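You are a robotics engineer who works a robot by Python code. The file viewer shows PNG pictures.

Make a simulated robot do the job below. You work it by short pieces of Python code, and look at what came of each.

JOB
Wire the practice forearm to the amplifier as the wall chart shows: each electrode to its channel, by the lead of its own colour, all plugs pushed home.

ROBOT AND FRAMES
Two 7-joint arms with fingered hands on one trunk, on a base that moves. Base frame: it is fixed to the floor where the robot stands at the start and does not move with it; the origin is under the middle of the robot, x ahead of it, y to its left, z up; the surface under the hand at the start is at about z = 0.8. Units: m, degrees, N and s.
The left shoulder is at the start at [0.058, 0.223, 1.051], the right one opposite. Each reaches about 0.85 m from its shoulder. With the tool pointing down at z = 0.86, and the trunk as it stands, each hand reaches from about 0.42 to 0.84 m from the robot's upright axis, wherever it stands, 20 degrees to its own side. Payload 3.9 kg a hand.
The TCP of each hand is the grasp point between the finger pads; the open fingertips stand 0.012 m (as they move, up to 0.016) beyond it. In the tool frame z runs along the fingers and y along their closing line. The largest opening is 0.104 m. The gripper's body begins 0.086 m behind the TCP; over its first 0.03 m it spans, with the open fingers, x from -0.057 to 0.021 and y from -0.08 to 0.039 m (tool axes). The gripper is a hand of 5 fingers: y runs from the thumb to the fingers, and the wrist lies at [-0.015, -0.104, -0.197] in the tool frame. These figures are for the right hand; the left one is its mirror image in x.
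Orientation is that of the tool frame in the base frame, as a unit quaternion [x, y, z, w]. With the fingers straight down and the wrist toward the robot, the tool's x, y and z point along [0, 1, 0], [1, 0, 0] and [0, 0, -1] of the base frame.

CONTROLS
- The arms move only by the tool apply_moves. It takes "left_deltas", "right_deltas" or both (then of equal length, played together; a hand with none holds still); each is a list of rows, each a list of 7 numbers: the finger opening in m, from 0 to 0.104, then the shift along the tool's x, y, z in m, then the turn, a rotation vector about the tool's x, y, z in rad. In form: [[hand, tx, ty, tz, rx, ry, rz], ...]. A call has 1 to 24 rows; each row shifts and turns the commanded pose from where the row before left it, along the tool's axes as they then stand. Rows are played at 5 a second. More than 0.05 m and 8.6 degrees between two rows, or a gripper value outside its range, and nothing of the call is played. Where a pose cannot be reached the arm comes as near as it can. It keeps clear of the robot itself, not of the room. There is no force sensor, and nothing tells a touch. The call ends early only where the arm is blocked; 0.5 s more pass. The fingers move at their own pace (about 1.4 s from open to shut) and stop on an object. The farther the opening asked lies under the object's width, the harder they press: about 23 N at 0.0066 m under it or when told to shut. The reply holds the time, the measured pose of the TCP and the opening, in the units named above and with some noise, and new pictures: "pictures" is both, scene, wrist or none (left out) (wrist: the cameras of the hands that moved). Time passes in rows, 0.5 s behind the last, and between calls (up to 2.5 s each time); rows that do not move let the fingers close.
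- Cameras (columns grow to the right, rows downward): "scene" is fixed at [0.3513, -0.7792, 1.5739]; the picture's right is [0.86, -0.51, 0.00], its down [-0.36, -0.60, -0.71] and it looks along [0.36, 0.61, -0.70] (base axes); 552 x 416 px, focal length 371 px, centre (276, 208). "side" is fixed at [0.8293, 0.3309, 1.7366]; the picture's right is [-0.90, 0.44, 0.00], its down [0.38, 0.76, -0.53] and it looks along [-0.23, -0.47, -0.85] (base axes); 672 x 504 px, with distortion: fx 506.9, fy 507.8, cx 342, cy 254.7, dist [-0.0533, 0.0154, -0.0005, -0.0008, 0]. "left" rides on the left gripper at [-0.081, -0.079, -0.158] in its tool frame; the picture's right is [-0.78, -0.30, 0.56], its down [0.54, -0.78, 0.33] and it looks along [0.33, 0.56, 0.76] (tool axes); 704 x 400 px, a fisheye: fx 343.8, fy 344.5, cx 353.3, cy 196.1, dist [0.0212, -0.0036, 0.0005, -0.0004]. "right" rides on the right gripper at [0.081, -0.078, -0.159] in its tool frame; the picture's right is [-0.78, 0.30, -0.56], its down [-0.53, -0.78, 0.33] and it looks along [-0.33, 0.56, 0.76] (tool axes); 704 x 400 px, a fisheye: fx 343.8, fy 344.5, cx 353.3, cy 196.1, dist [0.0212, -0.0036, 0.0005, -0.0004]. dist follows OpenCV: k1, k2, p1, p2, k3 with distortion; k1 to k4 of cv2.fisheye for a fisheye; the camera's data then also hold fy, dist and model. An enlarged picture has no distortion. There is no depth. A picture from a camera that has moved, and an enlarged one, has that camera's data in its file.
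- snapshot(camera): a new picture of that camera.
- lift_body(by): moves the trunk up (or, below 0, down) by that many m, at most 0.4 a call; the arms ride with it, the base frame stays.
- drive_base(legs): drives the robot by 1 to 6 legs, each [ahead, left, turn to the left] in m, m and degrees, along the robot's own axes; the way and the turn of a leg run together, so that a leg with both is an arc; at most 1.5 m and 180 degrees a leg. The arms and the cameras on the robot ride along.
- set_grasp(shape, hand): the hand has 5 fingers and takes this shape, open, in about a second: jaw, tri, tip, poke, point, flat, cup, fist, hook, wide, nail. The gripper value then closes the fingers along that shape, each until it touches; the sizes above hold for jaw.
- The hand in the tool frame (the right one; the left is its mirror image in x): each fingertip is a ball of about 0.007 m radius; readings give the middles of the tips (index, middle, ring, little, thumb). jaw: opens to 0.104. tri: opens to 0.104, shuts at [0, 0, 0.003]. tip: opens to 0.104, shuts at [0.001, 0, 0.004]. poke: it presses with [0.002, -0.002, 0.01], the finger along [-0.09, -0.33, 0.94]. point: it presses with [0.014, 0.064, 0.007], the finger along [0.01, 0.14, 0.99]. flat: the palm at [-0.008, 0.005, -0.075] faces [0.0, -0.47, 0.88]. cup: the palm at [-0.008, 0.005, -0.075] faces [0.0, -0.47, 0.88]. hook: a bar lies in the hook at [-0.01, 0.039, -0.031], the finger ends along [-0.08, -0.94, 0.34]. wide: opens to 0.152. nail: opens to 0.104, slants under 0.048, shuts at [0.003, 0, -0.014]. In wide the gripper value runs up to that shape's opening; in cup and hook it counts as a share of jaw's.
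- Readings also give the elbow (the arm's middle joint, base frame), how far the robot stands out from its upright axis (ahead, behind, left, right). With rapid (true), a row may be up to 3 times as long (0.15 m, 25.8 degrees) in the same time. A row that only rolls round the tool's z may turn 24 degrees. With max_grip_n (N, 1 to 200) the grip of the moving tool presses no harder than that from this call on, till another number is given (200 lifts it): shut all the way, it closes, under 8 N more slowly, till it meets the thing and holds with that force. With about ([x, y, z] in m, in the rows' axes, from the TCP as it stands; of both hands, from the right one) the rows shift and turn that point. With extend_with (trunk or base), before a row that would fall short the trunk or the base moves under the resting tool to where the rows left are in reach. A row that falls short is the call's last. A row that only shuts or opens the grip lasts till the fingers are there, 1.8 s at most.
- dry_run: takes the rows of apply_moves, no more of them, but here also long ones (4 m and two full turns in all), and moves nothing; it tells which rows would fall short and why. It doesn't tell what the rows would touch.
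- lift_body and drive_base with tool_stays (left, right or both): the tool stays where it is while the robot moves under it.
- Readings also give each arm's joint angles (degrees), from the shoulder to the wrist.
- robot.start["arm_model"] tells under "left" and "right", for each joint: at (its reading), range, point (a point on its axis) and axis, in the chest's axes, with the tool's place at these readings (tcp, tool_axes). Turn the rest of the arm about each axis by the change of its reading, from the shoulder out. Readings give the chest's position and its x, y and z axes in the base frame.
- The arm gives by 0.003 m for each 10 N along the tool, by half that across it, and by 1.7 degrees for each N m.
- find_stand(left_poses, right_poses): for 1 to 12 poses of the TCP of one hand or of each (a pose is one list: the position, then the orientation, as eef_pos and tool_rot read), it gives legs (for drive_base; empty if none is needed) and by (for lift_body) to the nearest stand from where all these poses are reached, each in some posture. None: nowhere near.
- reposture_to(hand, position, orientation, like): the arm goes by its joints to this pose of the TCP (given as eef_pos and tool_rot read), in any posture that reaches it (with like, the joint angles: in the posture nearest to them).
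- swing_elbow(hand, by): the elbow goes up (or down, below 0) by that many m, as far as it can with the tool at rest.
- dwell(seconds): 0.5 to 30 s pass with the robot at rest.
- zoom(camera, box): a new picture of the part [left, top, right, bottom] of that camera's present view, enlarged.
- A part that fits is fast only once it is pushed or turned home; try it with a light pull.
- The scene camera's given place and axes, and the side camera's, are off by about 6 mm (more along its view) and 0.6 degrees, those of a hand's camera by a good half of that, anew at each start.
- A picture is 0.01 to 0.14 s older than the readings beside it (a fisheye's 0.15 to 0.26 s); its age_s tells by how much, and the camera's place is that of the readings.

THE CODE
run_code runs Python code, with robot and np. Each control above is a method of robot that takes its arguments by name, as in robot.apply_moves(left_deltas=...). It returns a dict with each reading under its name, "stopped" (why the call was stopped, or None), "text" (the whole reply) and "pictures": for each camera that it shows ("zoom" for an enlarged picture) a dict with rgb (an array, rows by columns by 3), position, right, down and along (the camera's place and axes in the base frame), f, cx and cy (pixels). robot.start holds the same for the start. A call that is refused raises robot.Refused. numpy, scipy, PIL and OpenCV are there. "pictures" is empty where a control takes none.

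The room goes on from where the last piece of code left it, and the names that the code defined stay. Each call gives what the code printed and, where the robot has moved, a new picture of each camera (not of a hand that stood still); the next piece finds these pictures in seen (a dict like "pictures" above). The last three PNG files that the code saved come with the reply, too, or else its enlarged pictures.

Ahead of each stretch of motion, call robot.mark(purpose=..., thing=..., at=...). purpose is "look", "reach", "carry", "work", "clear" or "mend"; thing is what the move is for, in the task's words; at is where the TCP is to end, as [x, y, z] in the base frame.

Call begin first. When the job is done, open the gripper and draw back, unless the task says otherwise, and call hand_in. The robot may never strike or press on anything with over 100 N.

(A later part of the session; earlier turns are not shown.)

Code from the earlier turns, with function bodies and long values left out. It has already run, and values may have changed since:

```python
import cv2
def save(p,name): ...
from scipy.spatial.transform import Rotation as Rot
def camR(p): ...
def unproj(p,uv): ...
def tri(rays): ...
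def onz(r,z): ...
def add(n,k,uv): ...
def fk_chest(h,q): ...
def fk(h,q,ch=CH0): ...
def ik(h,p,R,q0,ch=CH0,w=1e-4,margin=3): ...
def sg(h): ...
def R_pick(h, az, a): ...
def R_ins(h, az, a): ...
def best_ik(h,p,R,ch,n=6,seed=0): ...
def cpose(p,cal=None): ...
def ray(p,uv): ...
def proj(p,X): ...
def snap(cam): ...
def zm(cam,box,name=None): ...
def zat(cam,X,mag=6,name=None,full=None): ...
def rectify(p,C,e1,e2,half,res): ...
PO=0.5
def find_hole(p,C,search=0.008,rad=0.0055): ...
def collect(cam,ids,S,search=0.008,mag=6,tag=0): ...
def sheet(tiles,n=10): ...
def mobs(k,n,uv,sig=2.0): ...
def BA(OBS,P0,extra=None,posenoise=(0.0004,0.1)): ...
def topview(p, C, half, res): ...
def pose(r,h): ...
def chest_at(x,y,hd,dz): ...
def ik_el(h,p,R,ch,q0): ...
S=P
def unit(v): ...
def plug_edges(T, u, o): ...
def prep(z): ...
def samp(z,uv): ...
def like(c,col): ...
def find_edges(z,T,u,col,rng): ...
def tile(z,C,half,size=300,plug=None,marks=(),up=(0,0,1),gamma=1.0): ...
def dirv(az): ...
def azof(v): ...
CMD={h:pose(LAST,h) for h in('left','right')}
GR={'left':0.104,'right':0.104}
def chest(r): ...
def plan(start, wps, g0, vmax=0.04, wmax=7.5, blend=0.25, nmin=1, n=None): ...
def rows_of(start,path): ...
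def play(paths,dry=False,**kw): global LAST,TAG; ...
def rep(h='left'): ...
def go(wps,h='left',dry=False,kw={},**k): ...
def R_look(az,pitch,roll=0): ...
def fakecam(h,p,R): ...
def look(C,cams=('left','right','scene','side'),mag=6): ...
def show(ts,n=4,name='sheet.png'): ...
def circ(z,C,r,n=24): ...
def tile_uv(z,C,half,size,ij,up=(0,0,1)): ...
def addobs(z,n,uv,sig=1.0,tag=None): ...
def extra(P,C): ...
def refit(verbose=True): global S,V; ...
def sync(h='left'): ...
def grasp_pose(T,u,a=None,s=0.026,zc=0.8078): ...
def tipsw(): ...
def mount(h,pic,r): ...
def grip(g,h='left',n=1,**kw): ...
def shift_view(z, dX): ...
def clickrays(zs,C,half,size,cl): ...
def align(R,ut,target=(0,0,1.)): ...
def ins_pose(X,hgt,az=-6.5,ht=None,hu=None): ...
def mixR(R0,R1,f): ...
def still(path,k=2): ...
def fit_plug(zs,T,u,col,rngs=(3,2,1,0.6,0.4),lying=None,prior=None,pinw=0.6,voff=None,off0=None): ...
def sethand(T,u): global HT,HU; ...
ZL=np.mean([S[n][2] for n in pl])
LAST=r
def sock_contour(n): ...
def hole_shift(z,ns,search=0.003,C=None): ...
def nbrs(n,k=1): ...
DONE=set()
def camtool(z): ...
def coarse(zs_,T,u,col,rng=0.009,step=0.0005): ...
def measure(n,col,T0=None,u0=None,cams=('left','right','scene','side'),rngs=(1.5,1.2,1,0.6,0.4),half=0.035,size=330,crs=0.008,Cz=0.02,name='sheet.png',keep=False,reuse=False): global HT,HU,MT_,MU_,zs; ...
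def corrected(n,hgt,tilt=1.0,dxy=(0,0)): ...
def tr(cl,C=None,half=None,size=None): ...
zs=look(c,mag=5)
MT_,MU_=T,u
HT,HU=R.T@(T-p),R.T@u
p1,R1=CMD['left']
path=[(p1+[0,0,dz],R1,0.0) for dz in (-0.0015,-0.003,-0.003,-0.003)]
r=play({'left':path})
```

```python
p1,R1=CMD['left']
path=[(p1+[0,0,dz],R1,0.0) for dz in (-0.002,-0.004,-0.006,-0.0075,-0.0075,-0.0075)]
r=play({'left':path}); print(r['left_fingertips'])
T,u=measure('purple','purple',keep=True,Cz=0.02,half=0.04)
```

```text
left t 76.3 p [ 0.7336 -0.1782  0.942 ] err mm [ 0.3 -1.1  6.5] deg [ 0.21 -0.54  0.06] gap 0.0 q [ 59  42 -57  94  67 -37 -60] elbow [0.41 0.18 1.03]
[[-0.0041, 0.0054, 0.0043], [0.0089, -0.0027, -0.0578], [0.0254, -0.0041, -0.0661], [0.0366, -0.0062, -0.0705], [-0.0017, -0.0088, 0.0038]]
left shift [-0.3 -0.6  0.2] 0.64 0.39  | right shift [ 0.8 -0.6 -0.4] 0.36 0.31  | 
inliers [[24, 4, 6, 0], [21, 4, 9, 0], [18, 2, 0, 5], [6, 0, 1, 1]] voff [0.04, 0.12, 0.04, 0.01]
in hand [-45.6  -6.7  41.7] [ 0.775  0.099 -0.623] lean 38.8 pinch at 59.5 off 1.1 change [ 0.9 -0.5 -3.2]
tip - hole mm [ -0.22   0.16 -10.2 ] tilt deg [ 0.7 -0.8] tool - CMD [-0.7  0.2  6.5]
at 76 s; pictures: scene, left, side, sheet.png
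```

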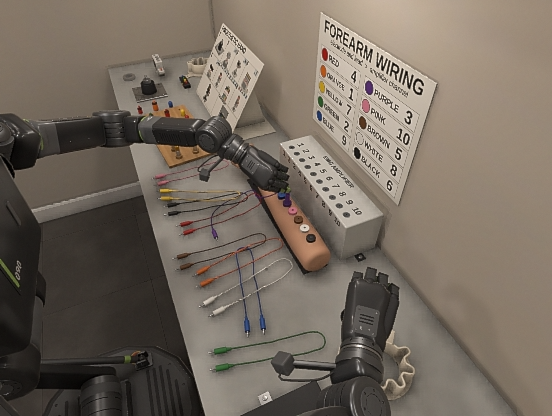

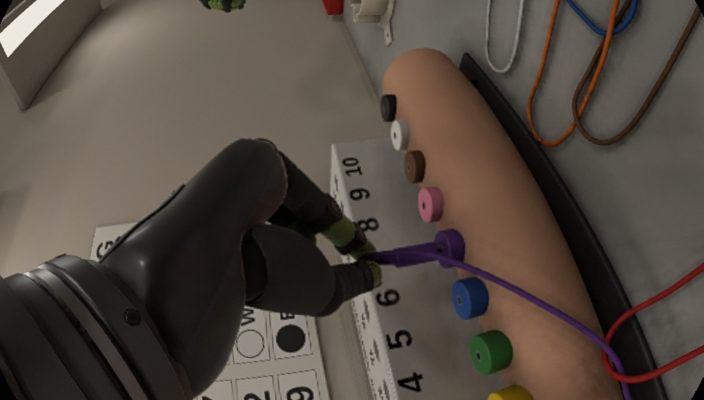

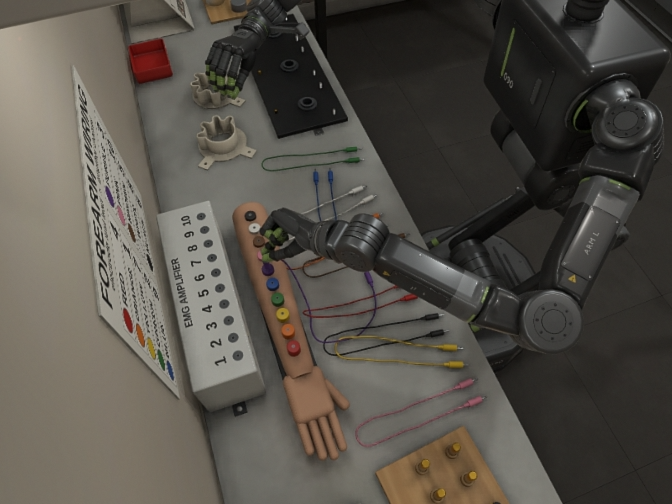

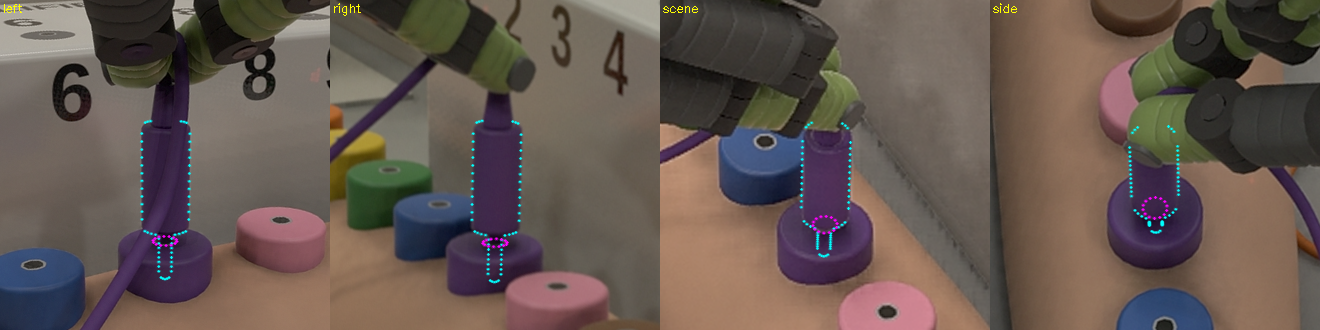

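```python
p0,R0=CMD['left']; p0=p0+[0,0,0.005]
def body_pose(n,hc,az=-6.5,a=35,fwd=0.0):
    R=R_ins('left',az,a); return S[n]+[0,0,hc]+dirv(az)*fwd-R@np.array([-0.0007,-0.0008,0.0038]),R
p1,R1=body_pose('purple',0.0038+0.017,fwd=0.001); p1=p1+[0.0008,-0.0005,-0.001]
path=[(p0,R0,0.0),(p0,R0,0.024)]+plan((p0,R0),[(p1,R1,0.024)],0.024,vmax=0.012)
r=play({'left':still(path,1)}); tw=tipsw(); print(tw-S['purple'])
T,u=measure('purple','purple',keep=True,Cz=0.02,half=0.04,T0=S['purple']-[0,0,0.010],u0=np.array([0,0,1.]),crs=0.003)
```

```text
left t 78.5 p [ 0.7338 -0.1768  0.9141] err mm [-1.2  0.5  1.4] deg [ 0.01 -0.03 -0.22] gap 0.0265 q [ 56  41 -59  94  56 -34 -59] elbow [0.4  0.18 1.02]
[[-0.0012 -0.0208  0.0218]
 [ 0.0024  0.0189  0.0226]]
left shift [-0.8 -0.7 -1.3] 0.41 0.34  | right shift [ 0.7 -0.5 -0.2] 0.30 0.28 NO | 
inliers [[20, 4, 9, 0], [4, 4, 5, 0], [0, 0, 0, 2], [9, 0, 2, 0]] voff [0.06, 0.03, 0.01, 0.01]
in hand [-27.3  -0.7  21.8] [ 0.809  0.002 -0.587] lean 36.0 pinch at 32.6 off 1.7 change [ 19.2   5.4 -23.1]
tip - hole mm [  1.05  -0.68 -10.15] tilt deg [-1.   0.1] tool - CMD [-0.3  0.   2.2]
at 79 s; pictures: scene, left, side, sheet.png
```

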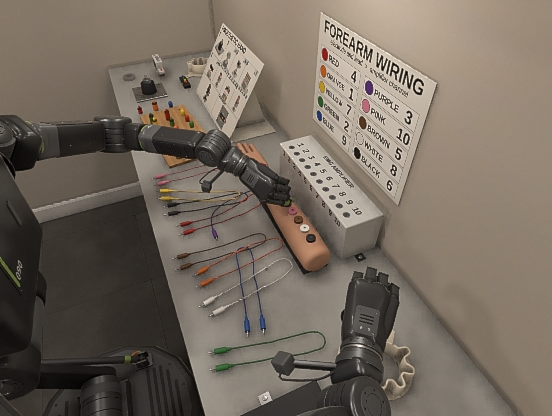

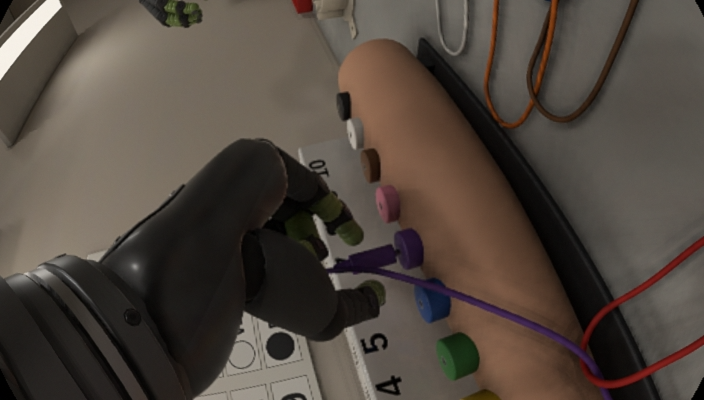

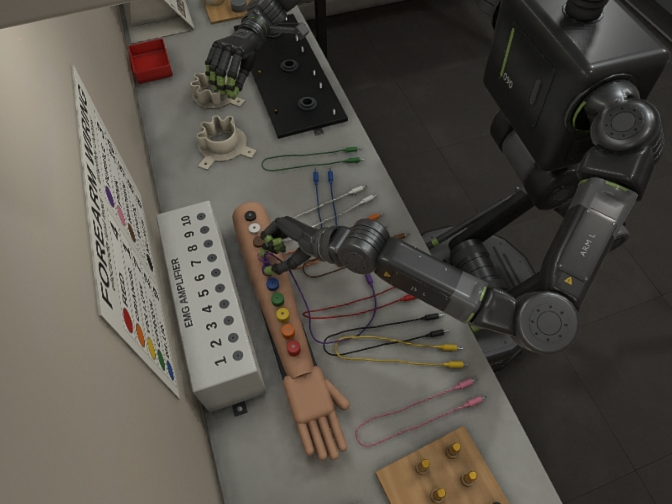

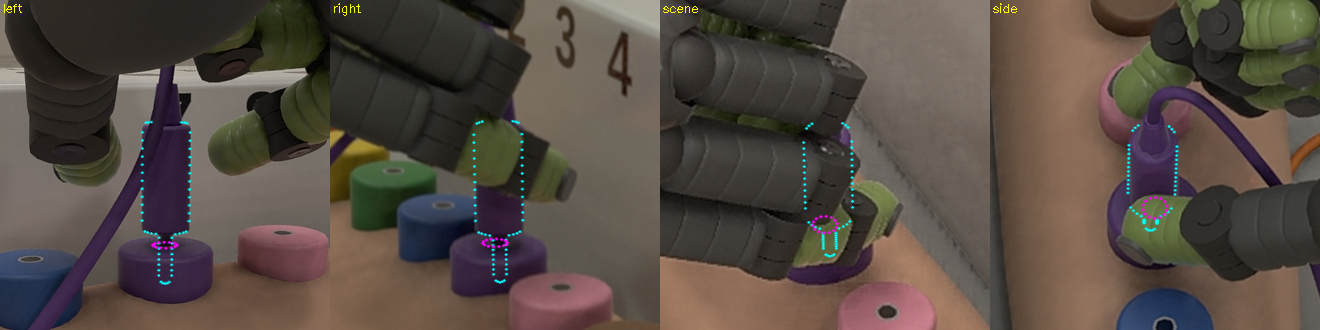

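```python
p0,R0=CMD['left']; p0=p0+[-0.001,0,0]
r=play({'left':[(p0,R0,0.014),(p0,R0,0.0),(p0,R0,0.0)]},max_grip_n=22); print(r['left_fingertips'])
r=play({'left':[(p0+[0,0,dz],R0,0.0) for dz in (-0.003,-0.006,-0.009,-0.011,-0.011,-0.011)]}); print(r['left_fingertips'])
T,u=measure('purple','purple',keep=True,Cz=0.012,half=0.03,T0=S['purple']-[0,0,0.013],u0=np.array([0,0,1.]),crs=0.003)
```

```text
left t 81.2 p [ 0.7345 -0.1779  0.9144] err mm [ 0.5 -0.6  1.7] deg [-0.05 -0.03 -0.12] gap 0.007 q [ 56  41 -58  94  56 -34 -59] elbow [0.4  0.18 1.01]
[[-0.0029, 0.0097, 0.0036], [0.0079, -0.0015, -0.058], [0.0249, -0.0046, -0.0652], [0.0362, -0.0059, -0.07], [0.0007, -0.0112, 0.0022]]
left t 82.9 p [ 0.7341 -0.1786  0.9103] err mm [ 0.1 -1.3  8.6] deg [-0.47 -0.36 -0.33] gap 0.006 q [ 55  41 -59  94  56 -33 -59] elbow [0.4  0.18 1.01]
[[-0.0008, 0.0098, 0.0039], [0.0079, -0.0015, -0.058], [0.0245, -0.0037, -0.0659], [0.0362, -0.0059, -0.07], [0.0027, -0.0103, 0.002]]
left shift [-1.  -1.1 -1.7] 0.42 0.35  | right shift [ 2.  -1.3 -0.1] 0.34 0.30  | 
inliers [[9, 2, 9, 0], [6, 1, 4, 0], [4, 8, 0, 4], [7, 5, 0, 3]] voff [0.13, 0.14, 0.0, 0.01]
in hand [-24.2  -1.6  20.5] [ 0.819  0.052 -0.572] lean 34.9 pinch at 29.4 off 0.3 change [ 22.2   4.5 -24.4]
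tip - hole mm [ -0.09   0.04 -12.36] tilt deg [-0.7 -2.5] tool - CMD [-1.4  0.2  7.7]
at 83 s; pictures: scene, left, side, sheet.png
```

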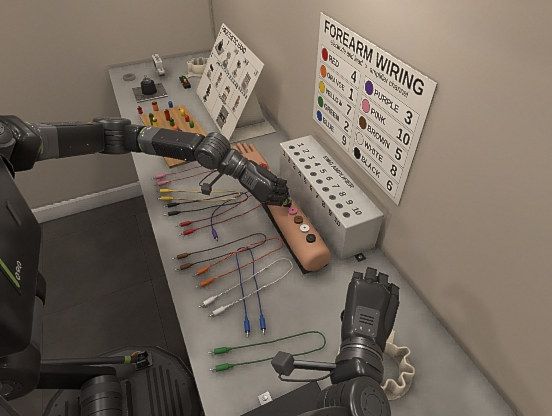

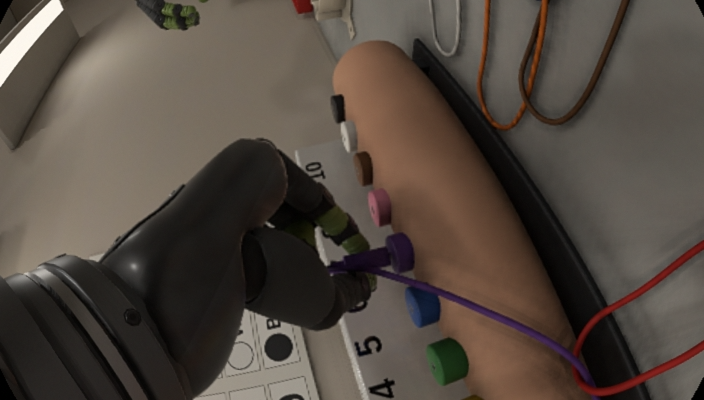

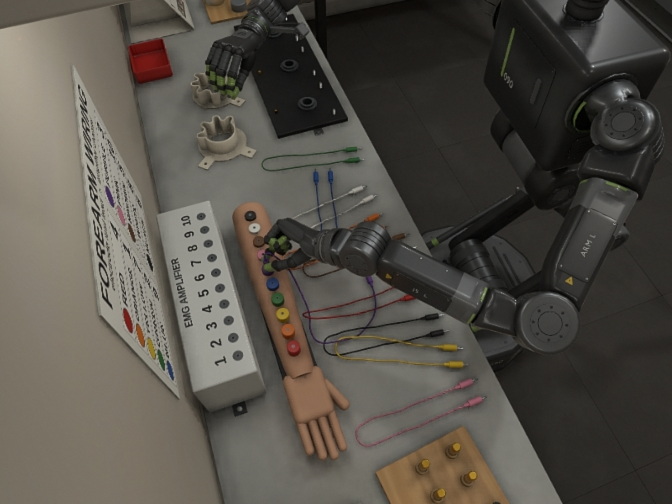

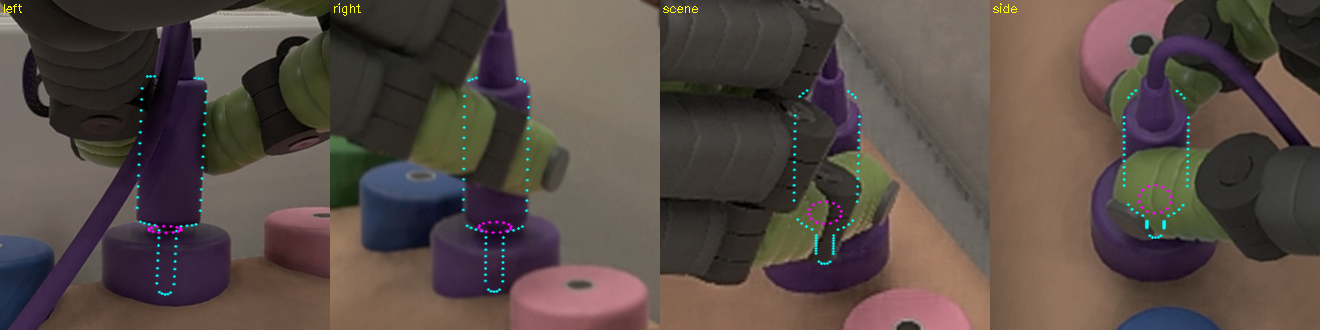

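```python
p0,R0=CMD['left']
r=play({'left':[(p0+[0,0.0007,dz],R0,0.0) for dz in (-0.002,-0.004,-0.004,-0.004)]}); print(r['left_fingertips'],r['right_eef_pos'],r['chest position'])
T,u=measure('purple','purple',keep=True,Cz=0.006,half=0.02,T0=S['purple']-[0,0,0.013],u0=np.array([0,0,1.]),crs=0.003)
```

```text
left t 83.9 p [ 0.733  -0.1768  0.9077] err mm [-1.  -0.2 10. ] deg [-0.55 -0.77 -0.23] gap 0.0059 q [ 55  41 -59  94  56 -32 -60] elbow [0.4  0.18 1.01]
[[-0.0008, 0.0098, 0.0039], [0.0079, -0.0015, -0.058], [0.0245, -0.0037, -0.0659], [0.0362, -0.0059, -0.07], [0.0027, -0.0103, 0.002]] [0.6573, -0.5404, 1.0109] [0.0791, -0.198, 1.1612]
left shift [-0.2 -0.1 -0.7] 0.45 0.37  | right shift [ 1.6 -1.   0. ] 0.30 0.23  | 
inliers [[12, 0, 3, 3], [6, 0, 2, 0], [4, 7, 2, 3], [6, 2, 3, 2]] voff [0.02, 0.04, 0.01, 0.01]
in hand [-23.9  -1.5  20.5] [ 0.82   0.052 -0.569] lean 34.8 pinch at 29.1 off 0.1 change [ 22.5   4.6 -24.4]
tip - hole mm [ -0.06   0.17 -14.35] tilt deg [-0.7 -2.3] tool - CMD [-1.6 -0.2  9.4]
at 84 s; pictures: scene, side, sheet.png
```

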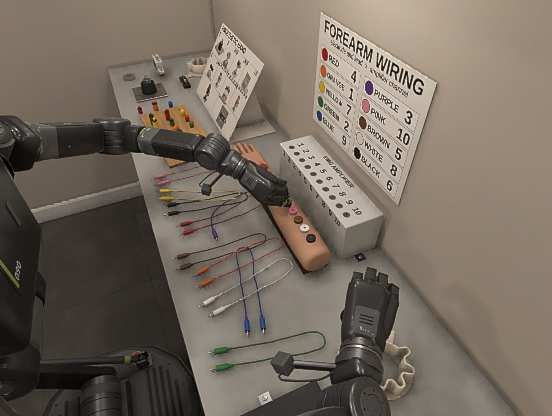

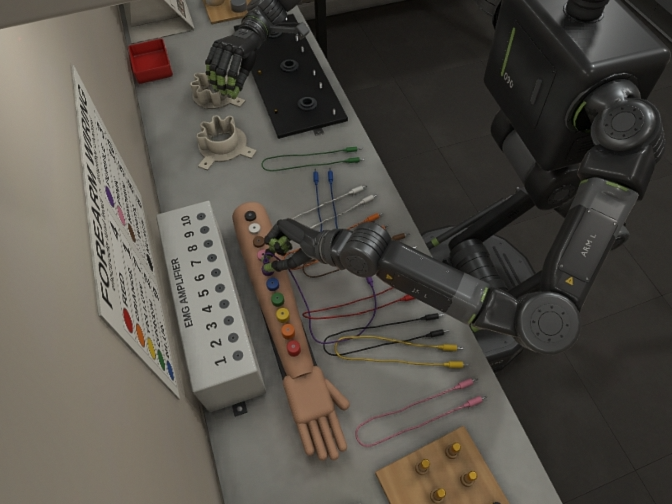

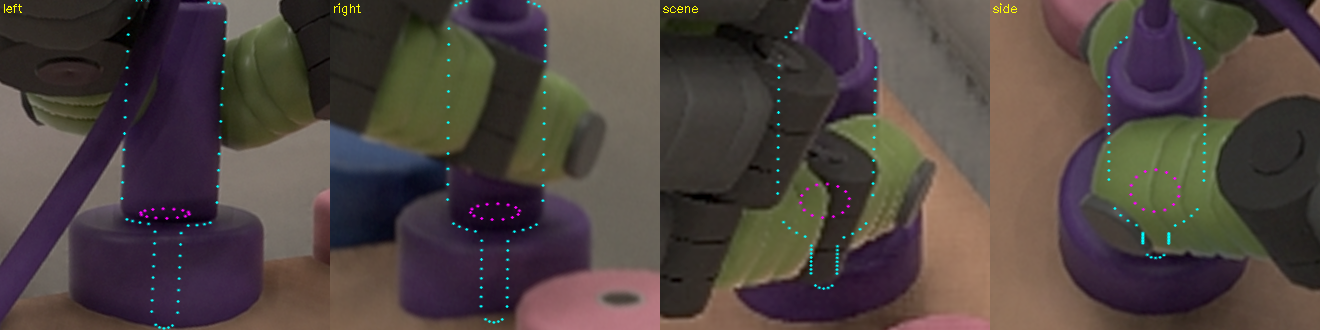

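```python
robot.mark(purpose='work',thing='light pull on the purple plug in the electrode',at=(S['purple']+[0,0,0.018]).round(3).tolist())
p0,R0=CMD['left']
r=play({'left':[(p0+[0,0,dz],R0,0.0) for dz in (0.005,0.010,0.0135,0.0135,0.0135)]}); print(r['left_fingertips'])
T,u=measure('purple','purple',keep=True,Cz=0.006,half=0.02,T0=S['purple']-[0,0,0.013],u0=np.array([0,0,1.]),crs=0.003)
```

```text
left t 85.0 p [ 0.7335 -0.1771  0.9103] err mm [-0.5 -0.5 -0.9] deg [-0.03  0.23 -0.38] gap 0.0059 q [ 56  41 -59  94  56 -34 -59] elbow [0.4  0.18 1.01]
[[-0.0018, 0.0097, 0.0041], [0.0079, -0.0015, -0.058], [0.0245, -0.0037, -0.0659], [0.0362, -0.0059, -0.07], [-0.001, -0.01, 0.0022]]
left shift [ 0.1  0.4 -0.6] 0.45 0.37  | right shift [ 1.7 -0.9  0.3] 0.36 0.31  | 
inliers [[11, 0, 3, 3], [4, 0, 3, 0], [3, 3, 1, 0], [7, 0, 4, 2]] voff [0.07, 0.04, 0.02, 0.02]
in hand [-26.1  -0.6  21.8] [ 0.802  0.014 -0.597] lean 36.6 pinch at 31.6 off 1.3 change [ 20.4   5.5 -23.1]
tip - hole mm [  0.     0.2  -14.59] tilt deg [-1.6 -0.5] tool - CMD [-0.9  0.4 -1.8]
at 85 s; pictures: scene, side, sheet.png
```

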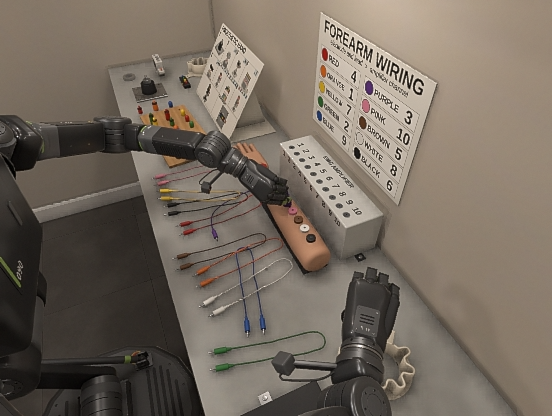

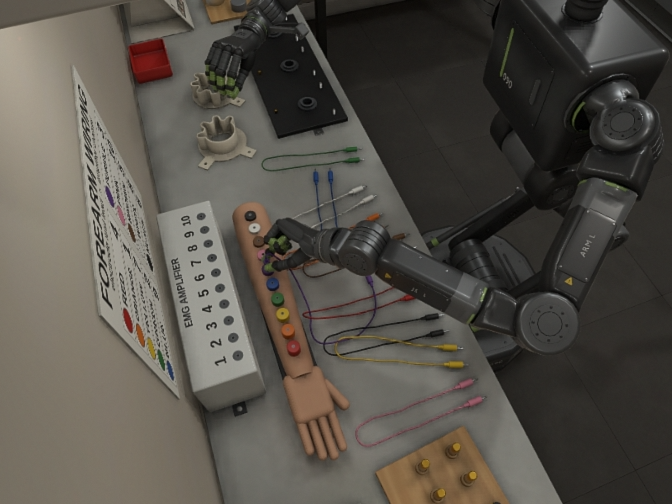

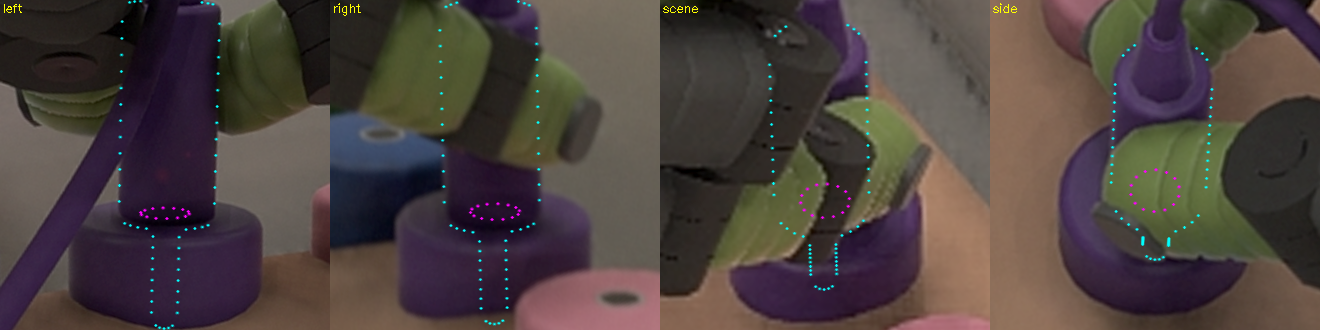

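```python
DONE.add('purple')
def find_lying(col,C0,az0,cams=('scene','side'),rng=0.012,daz=30,zc=None,name='sheet.png',views=None):
    # C0: middle of the body (about), az0: azimuth of the pin (about)
    zc=ZL if zc is None else zc
    C0=np.array([C0[0],C0[1],zc]); zz=views or [zat(c,C0,6 if c!='left' else 3.2) for c in cams]
    Ls=[like(prep(z),col).astype(np.float32) for z in zz]
    g=np.arange(-rng,rng+1e-9,0.001); A_,B_=np.meshgrid(g,g); D=np.c_[A_.ravel(),B_.ravel(),0*A_.ravel()][:,None]; best=(-9,)
    for az in np.arange(az0-daz,az0+daz+.1,4):
        u=-dirv(az); T=C0-u*0.027; tot=0
        for z,L in zip(zz,Ls):
            Pp,N,K=plug_edges(T,u,cpose(z)[0]); m=(K==0)|(K==2); Pp,N=Pp[m],N[m]
            def at(X):
                q=(proj(z,X[None]+D)-PO).astype(np.float32); return cv2.remap(L,q[...,0],q[...,1],cv2.INTER_LINEAR)
            li=at(Pp-N*0.0015); lo=at(Pp+N*0.0015); tot=tot+((li-lo)+0.2*li).mean(1)
        k=tot.argmax()
        if tot[k]>best[0]: best=(tot[k],T+D[k,0],u)
    T,u,q=fit_plug(zz,best[1],best[2],col,rngs=(1.5,1,0.6,0.4),lying=zc,voff=[{'left':1.0,'right':0.8,'scene':0.2,'side':0.2}[z['cam']] for z in zz])
    print('lying',col,'tip',T,'az %.1f'%azof(-u),'score %.2f'%best[0],q,[round(float(np.linalg.norm(z['off'])*1000),1) for z in zz])
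    show([tile(z,T+u*0.03,0.06,330,plug=(T+z['off'],u),gamma=0.8) for z in zz],4,name)
    return T,u
robot.mark(purpose='clear',thing='purple plug in the electrode',at=[0.68,-0.16,0.95])
p0,R0=CMD['left']; p0=p0+[0,0,-0.002]
fs=snap('side'); Xb=onz(ray(fs,(369,279)),ZL); print(Xb)
Rg=R_pick('left',235,35)
path=[(p0,R0,0.012),(p0,R0,0.024)]+plan((p0,R0),[(p0+[-0.03,0.003,0.022],R0,0.024),(p0+[-0.09,0.02,0.035],mixR(R0,Rg,0.3),0.024)],0.024,vmax=0.025)
r=play({'left':path})
T,u=find_lying('purple',Xb,235,cams=('scene','right','side'))
```

```text
[ 0.5452 -0.108   0.8055]
left t 87.9 p [ 0.6424 -0.1555  0.9457] err mm [-1.6  1.1  1.5] deg [ 0.08 -0.3  -0.05] gap 0.0239 q [ 52  47 -48 112  57 -54 -23] elbow [0.38 0.21 1.02]
lying purple tip [ 0.5408 -0.1382  0.8055] az 262.1 score 1.27 [[18, 0, 6, 0], [0, 0, 0, 0], [13, 2, 9, 4]] [0.1, 0.0, 0.1]
at 88 s; pictures: scene, left, side, sheet.png
```

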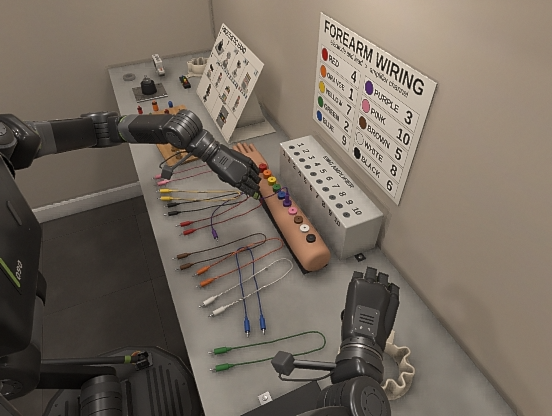

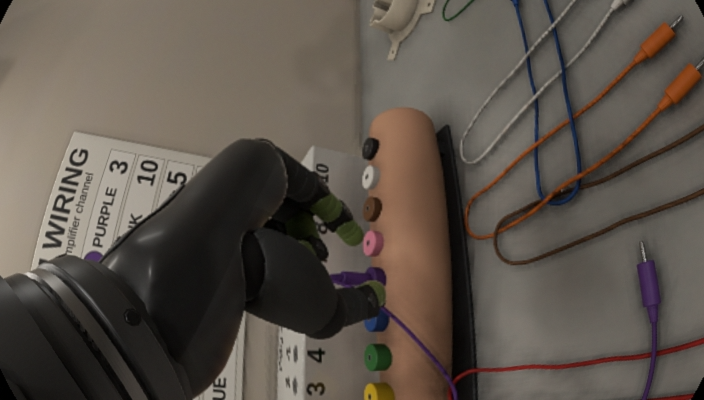

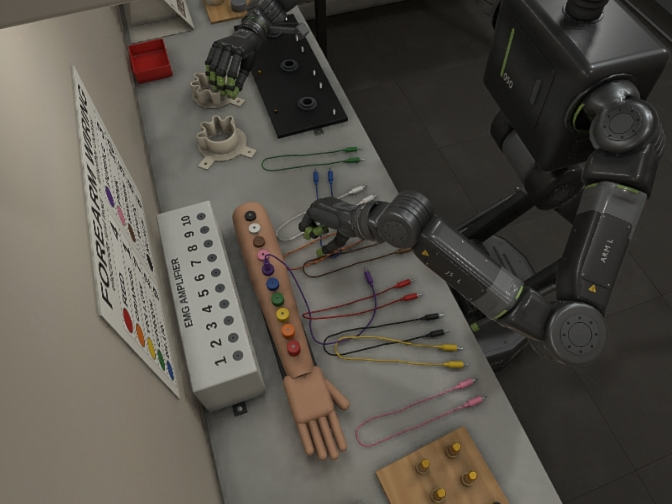

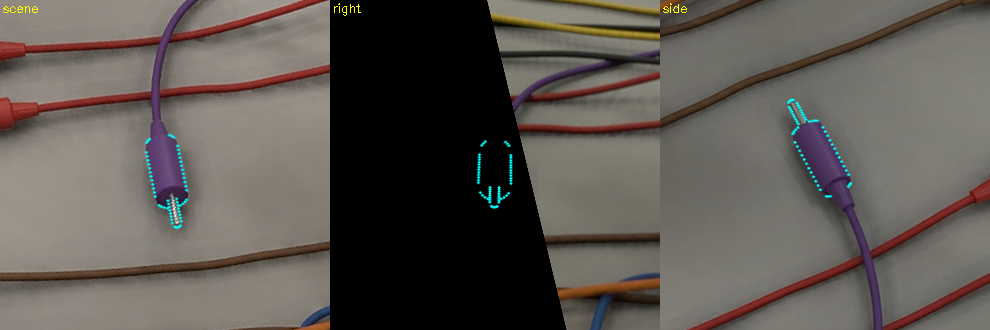

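```python
CMD['left']=(CMD['left'][0]+[-0.0008,0.0008,0.0012],CMD['left'][1])
def grasp_pose(T,u,a=35,s=0.028,ztcp=0.8106,roll=3.0):
    R=R_pick('left',azof(-u),a); y=R[:,1]; ax=np.cross(y,[0,0,-1.])   # turns y downward
    R=Rot.from_rotvec(unit(ax)*np.radians(roll)).as_matrix()@R
    c=T+u*s; p=c-R@np.array([-0.0005,-0.001,0.004]); p[2]=ztcp+(T[2]+u[2]*s-ZL)
    return p,R
def reach(T,u,g=0.022,via=None,vmax=0.035,h=0.035,**k):
    pg,Rg=grasp_pose(T,u,**k); p0,R0=CMD['left']
    wps=(via or [])+[(pg+[0,0,h+0.012],Rg,g),(pg+[0,0,0.012],Rg,g)]
    path=plan(CMD['left'],wps,GR['left'],vmax=vmax,wmax=7.8)+[(pg+[0,0,dz],Rg,g) for dz in (0.006,0.002,0,0)]
    r=play({'left':path}); tw=tipsw(); print(r['left_fingertips'][0],r['left_fingertips'][4],'tips z',tw[:,2],'mid - plug',((tw.mean(0)-(T+u*k.get('s',0.028)))*1000).round(1))
    return pg,Rg
def peek(C,cams=('left','scene','right'),half=0.03,size=330,name='sheet.png',**k):
    global zs
    zs=look(C,cams); show([tile(z,C,half,size,gamma=0.75,**k) for z in zs.values()],4,name)
robot.mark(purpose='reach',thing='purple lead, second plug',at=grasp_pose(T,u)[0].round(3).tolist())
TL,UL=T,u
reach(T,u); peek(T+u*0.025,cams=('left','scene'),size=400)
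```

```text
left t 91.7 p [ 0.5482 -0.1074  0.8124] err mm [2.  0.5 1.8] deg [-0.15 -0.34 -0.14] gap 0.0223 q [ 14  51 -29 117  48 -49  54] elbow [0.26 0.25 0.95]
[-0.0003, 0.0189, 0.0038] [-0.0003, -0.0188, 0.0034] tips z [0.8086 0.8107] mid - plug [3.1 0.8 4.1]
at 92 s; pictures: scene, left, side, sheet.png
```

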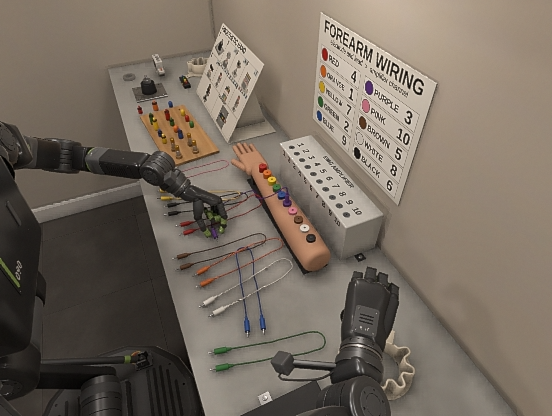

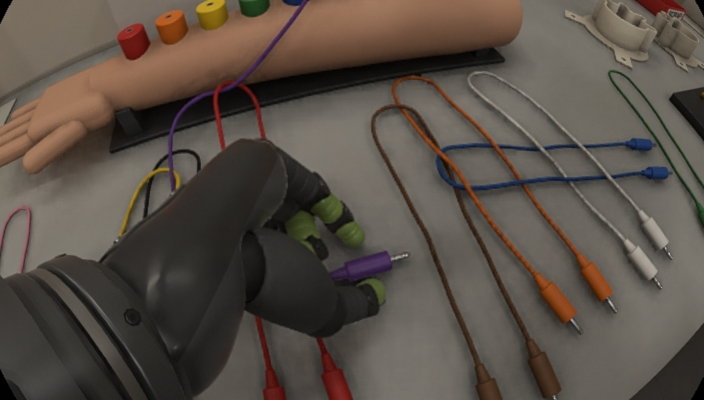

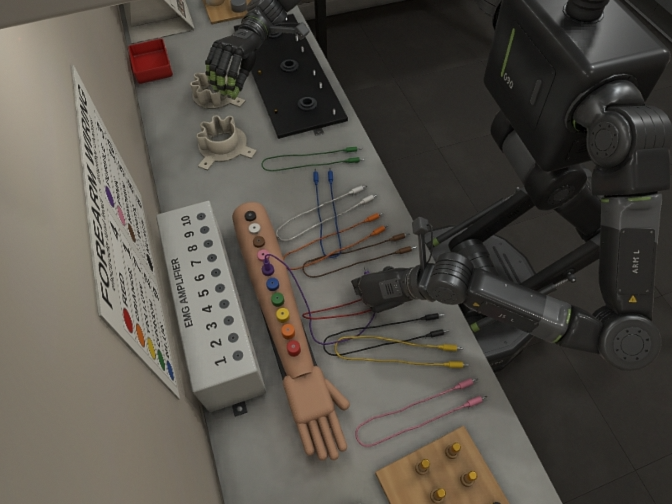

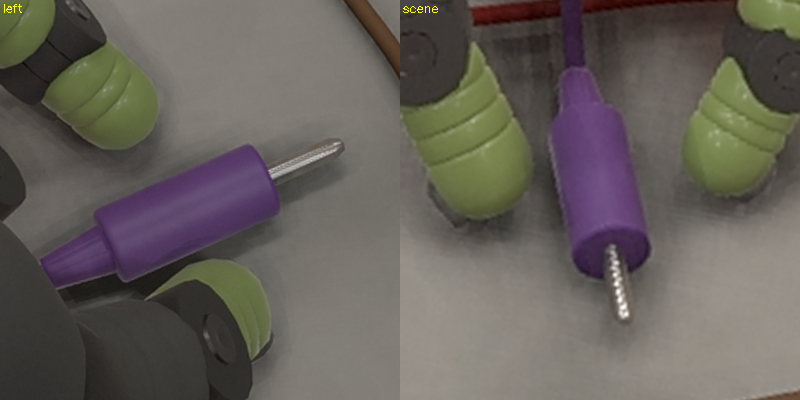

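```python
p0,R0=CMD['left']; p0=p0+[-0.0025,0.0003,-0.0013]
r=play({'left':[(p0,R0,0.018),(p0,R0,0.018)]}); print(r['left_fingertips'][0],r['left_fingertips'][4],tipsw()[:,2])
r=grip(0.0,max_grip_n=5); print(r['left_fingertips'][0],r['left_fingertips'][4],tipsw()[:,2])
robot.mark(purpose='carry',thing='purple lead, second plug to channel 3',at=(S[3]+[0,0,0.02]).round(3).tolist())
r=play({'left':[(p0+[0,0,dz],R0,0.0) for dz in (0.003,0.008,0.015,0.023,0.031,0.039,0.045,0.045)]}); print(r['left_fingertips'][0],r['left_fingertips'][4])
def inhand(col,T0,u0,cams=('left','scene','right'),crs=0.005,name='sheet.png',half=0.03):
    global zs,HT,HU,MT_,MU_
    zs=look(T0+u0*0.022,cams); zz=list(zs.values())
    if 'side' in zs: zs['side']['w']=0.5
    T=coarse(zz,T0,u0,col,crs) if crs else T0
    T,u,q=fit_plug(zz,T,u0,col,rngs=(2,1.5,1,0.6,0.4),voff=[{'left':1.0,'right':0.7,'scene':0.15,'side':0.15}[c] for c in zs])
    p,R=camtool(zs['left']); p=p-zs['left']['off']
    ht,hu=R.T@(T-p),R.T@u; ft=np.array(LAST['left_fingertips'])[[0,4]]; c=ft.mean(0); s=(c-ht)@hu; dd=ht+hu*s-c
    print(q,'voff',[round(float(np.linalg.norm(z['off'])*1000),1) for z in zz]); print('in hand',(ht*1000).round(1),hu.round(3),'lean %.1f'%np.degrees(np.arctan2(-hu[2],hu[0])),'pinch at %.1f off'%(s*1000),(dd*1000).round(1),'tips apart %.1f'%(np.linalg.norm(ft[0]-ft[1])*1000))
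    HT,HU,MT_,MU_=ht,hu,T,u
    show([tile(z,T+u*0.022,half,330,plug=(T+z['off'],u),gamma=0.75) for z in zz],4,name)
    return T,u
T,u=inhand('purple',TL+[0,0,0.045],unit(UL+[0,0,-0.06]),cams=('left','scene'))
```

```text
left t 92.6 p [ 0.545  -0.1062  0.8117] err mm [1.3 1.4 2.4] deg [-0.22 -0.21 -0.  ] gap 0.0161 q [ 14  51 -29 117  47 -49  54] elbow [0.26 0.25 0.95]
[-0.0011, 0.0124, 0.0037] [-0.0006, -0.0154, 0.002] [0.8087 0.8112]
left t 94.0 p [ 0.5459 -0.107   0.8121] err mm [2.2 0.6 2.8] deg [-0.16 -0.49 -0.09] gap 0.0048 q [ 14  51 -29 117  47 -49  54] elbow [0.26 0.25 0.95]
[-0.0007, 0.0105, 0.0044] [0.0001, -0.0111, 0.003] [0.8084 0.8101]
left t 95.9 p [ 0.5449 -0.1073  0.8542] err mm [ 1.2  0.3 -0.1] deg [-0.06 -0.22 -0.01] gap 0.0062 q [ 17  53 -27 122  50 -55  58] elbow [0.27 0.26 0.97]
[-0.0007, 0.0105, 0.0044] [-0.0005, -0.0125, 0.0033]
[[13, 5, 10, 0], [9, 4, 11, 3]] voff [0.3, 0.0]
in hand [-23.5  -3.6  21.6] [ 0.864  0.088 -0.497] lean 29.9 pinch at 28.8 off [ 2.  -0.   3.4] tips apart 23.0
at 96 s; pictures: scene, left, side, sheet.png
```

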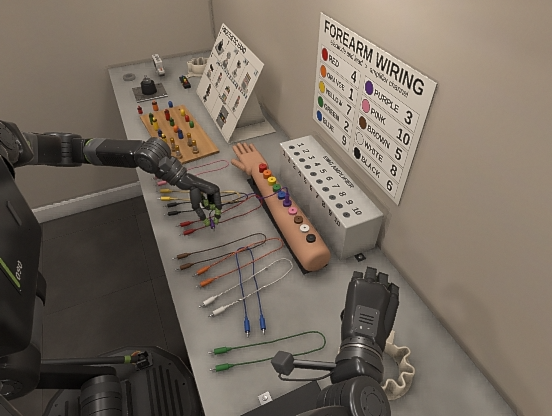

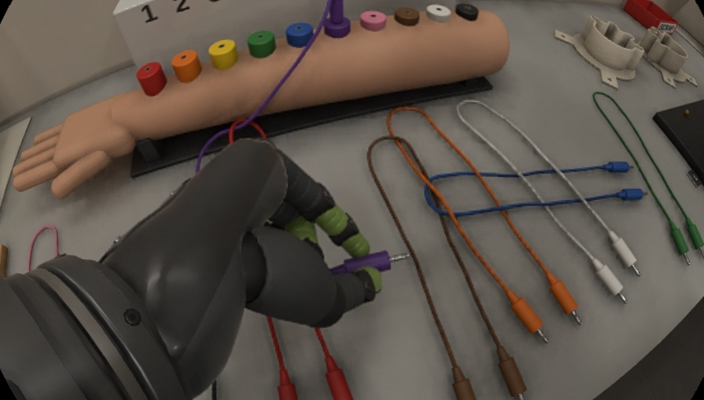

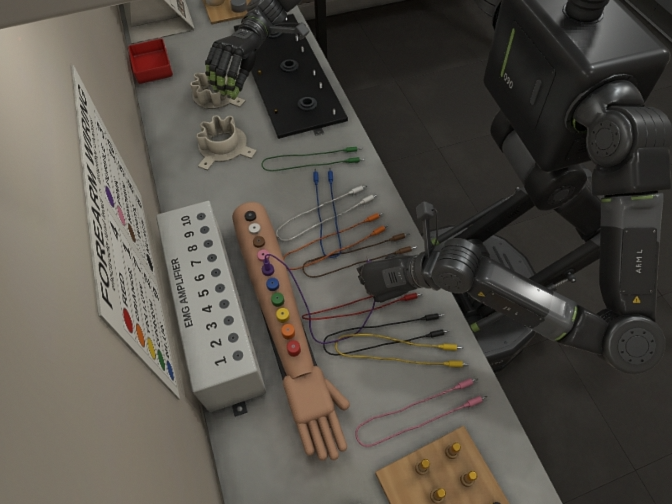

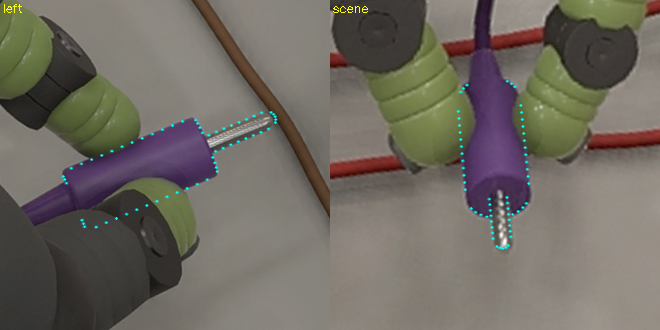

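```python
H0=zs['left']; HT0,HU0=HT.copy(),HU.copy()
def hview(z,half=0.025,size=330,plug=None):
    # the pinch as the hand's own camera sees it, the same framing each time
    p,R=camtool(z); return tile(z,p+R@np.array([-0.004,0,0.009]),half,size,up=R@np.array([0.86,0,-0.5]),gamma=0.7,plug=plug)
p0,R0=CMD['left']; p1,R1=ins_pose(S[3],0.008); pm=np.array([0.675,-0.085,0.975])
wps=[(p0+[0.035,0.01,0.06],mixR(R0,R1,0.4)),(pm,R1)]
path=plan(CMD['left'],wps,0.0,vmax=0.01,wmax=2.7); print(len(path))
r=play({'left':path}); print(r['left_fingertips'][0],r['left_fingertips'][4])
p,R=pose(LAST,'left')
T,u=inhand('purple',p+R@HT,R@HU,cams=('left','scene','right','side'))
show([hview(H0),hview(zs['left'])],2,'a.png')
```

```text
47
left t 106.3 p [ 0.6755 -0.0852  0.9752] err mm [ 0.5 -0.2  0.2] deg [-0.09 -0.1  -0.03] gap 0.0063 q [ 53  65 -57 114  62 -23 -55] elbow [0.33 0.28 1.07]
[-0.0007, 0.0105, 0.0044] [-0.0011, -0.0125, 0.0031]
[[11, 16, 11, 5], [0, 0, 1, 0], [7, 12, 3, 1], [11, 11, 5, 1]] voff [0.7, 0.0, 0.5, 0.1]
in hand [-22.4  -0.5  25.2] [ 0.868  0.035 -0.495] lean 29.7 pinch at 29.3 off [3.9 1.5 7. ] tips apart 23.0
at 106 s; pictures: scene, left, side, sheet.png, a.png
```

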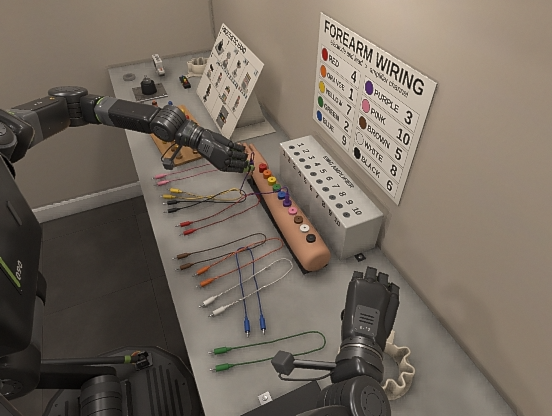

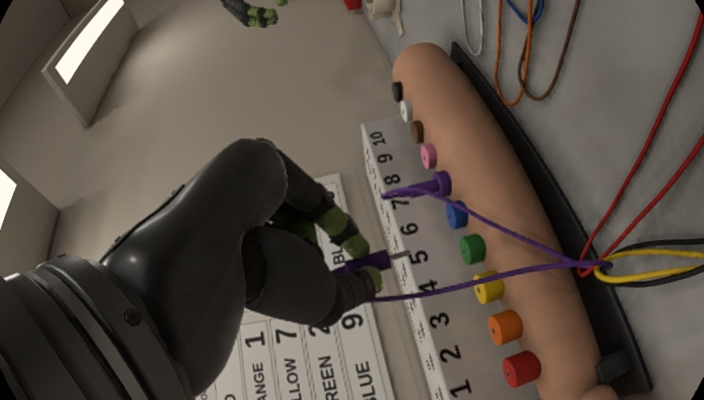

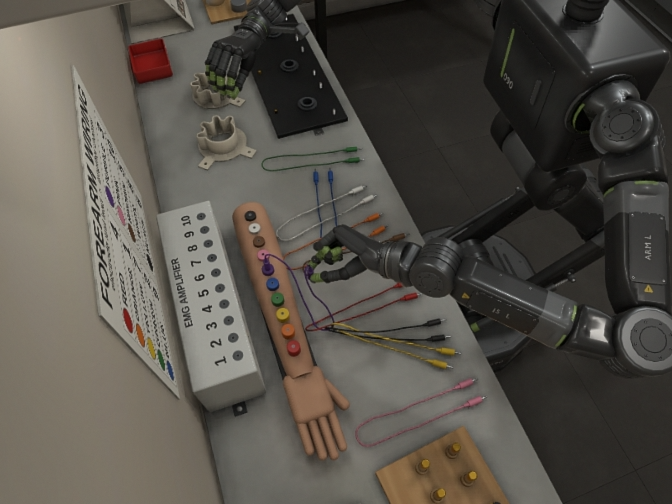

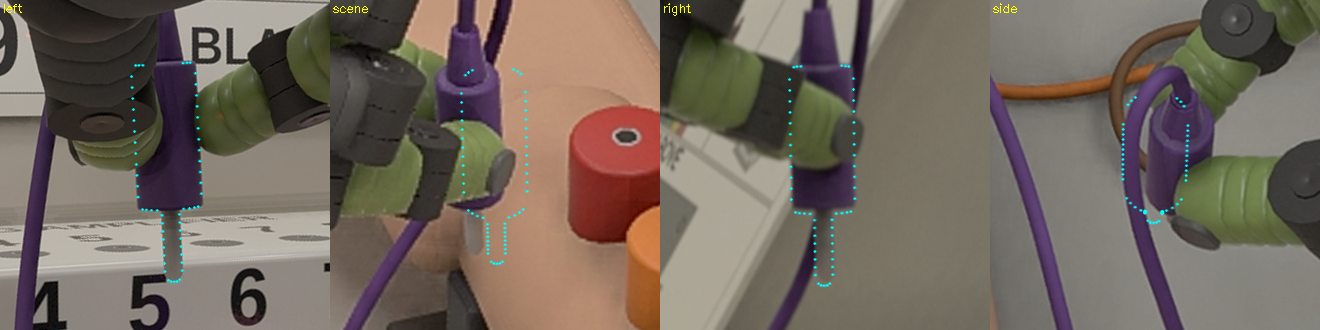

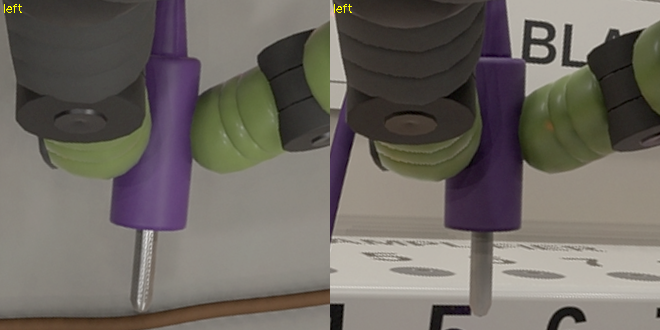

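```python
HT,HU=HT0+[0,0.0015,0],np.array([0.868,0.035,-0.495]); HU=unit(HU)
p1,R1=ins_pose(S[3],0.008)
path=plan(CMD['left'],[(p1+[-0.04,0,0.014],R1),(p1,R1)],0.0,vmax=0.011,wmax=2.7); print(len(path))
r=play({'left':still(path,1)}); print(r['left_fingertips'][0],r['left_fingertips'][4])
T,u=measure(3,'purple',crs=0.005)
```

```text
16
left t 110.1 p [ 0.8346 -0.0853  0.968 ] err mm [0.6 0.4 0.6] deg [-0.2  -0.07 -0.22] gap 0.0061 q [  65   43  -57   72   97  -32 -102] elbow [0.42 0.19 1.05]
[-0.0007, 0.0105, 0.0044] [-0.0011, -0.0125, 0.0031]
left shift [-0.1  0.2 -0.9] 0.45 0.34  | right shift [ 2.7 -1.7  0.7] 0.32 0.32 NO | 
inliers [[11, 16, 11, 5], [0, 8, 0, 0], [5, 15, 6, 4], [20, 4, 6, 3]] voff [0.14, 0.31, 0.09, 0.02]
in hand [-24.4  -0.9  21.6] [ 0.885 -0.007 -0.466] lean 27.8 pinch at 29.8 off 4.3 change [-0.9  1.1 -0. ]
tip - hole mm [-0.79 -0.99  6.89] tilt deg [2.1 2.3] tool - CMD [-0.2  0.2 -0.4]
at 111 s; pictures: scene, left, side, sheet.png
```

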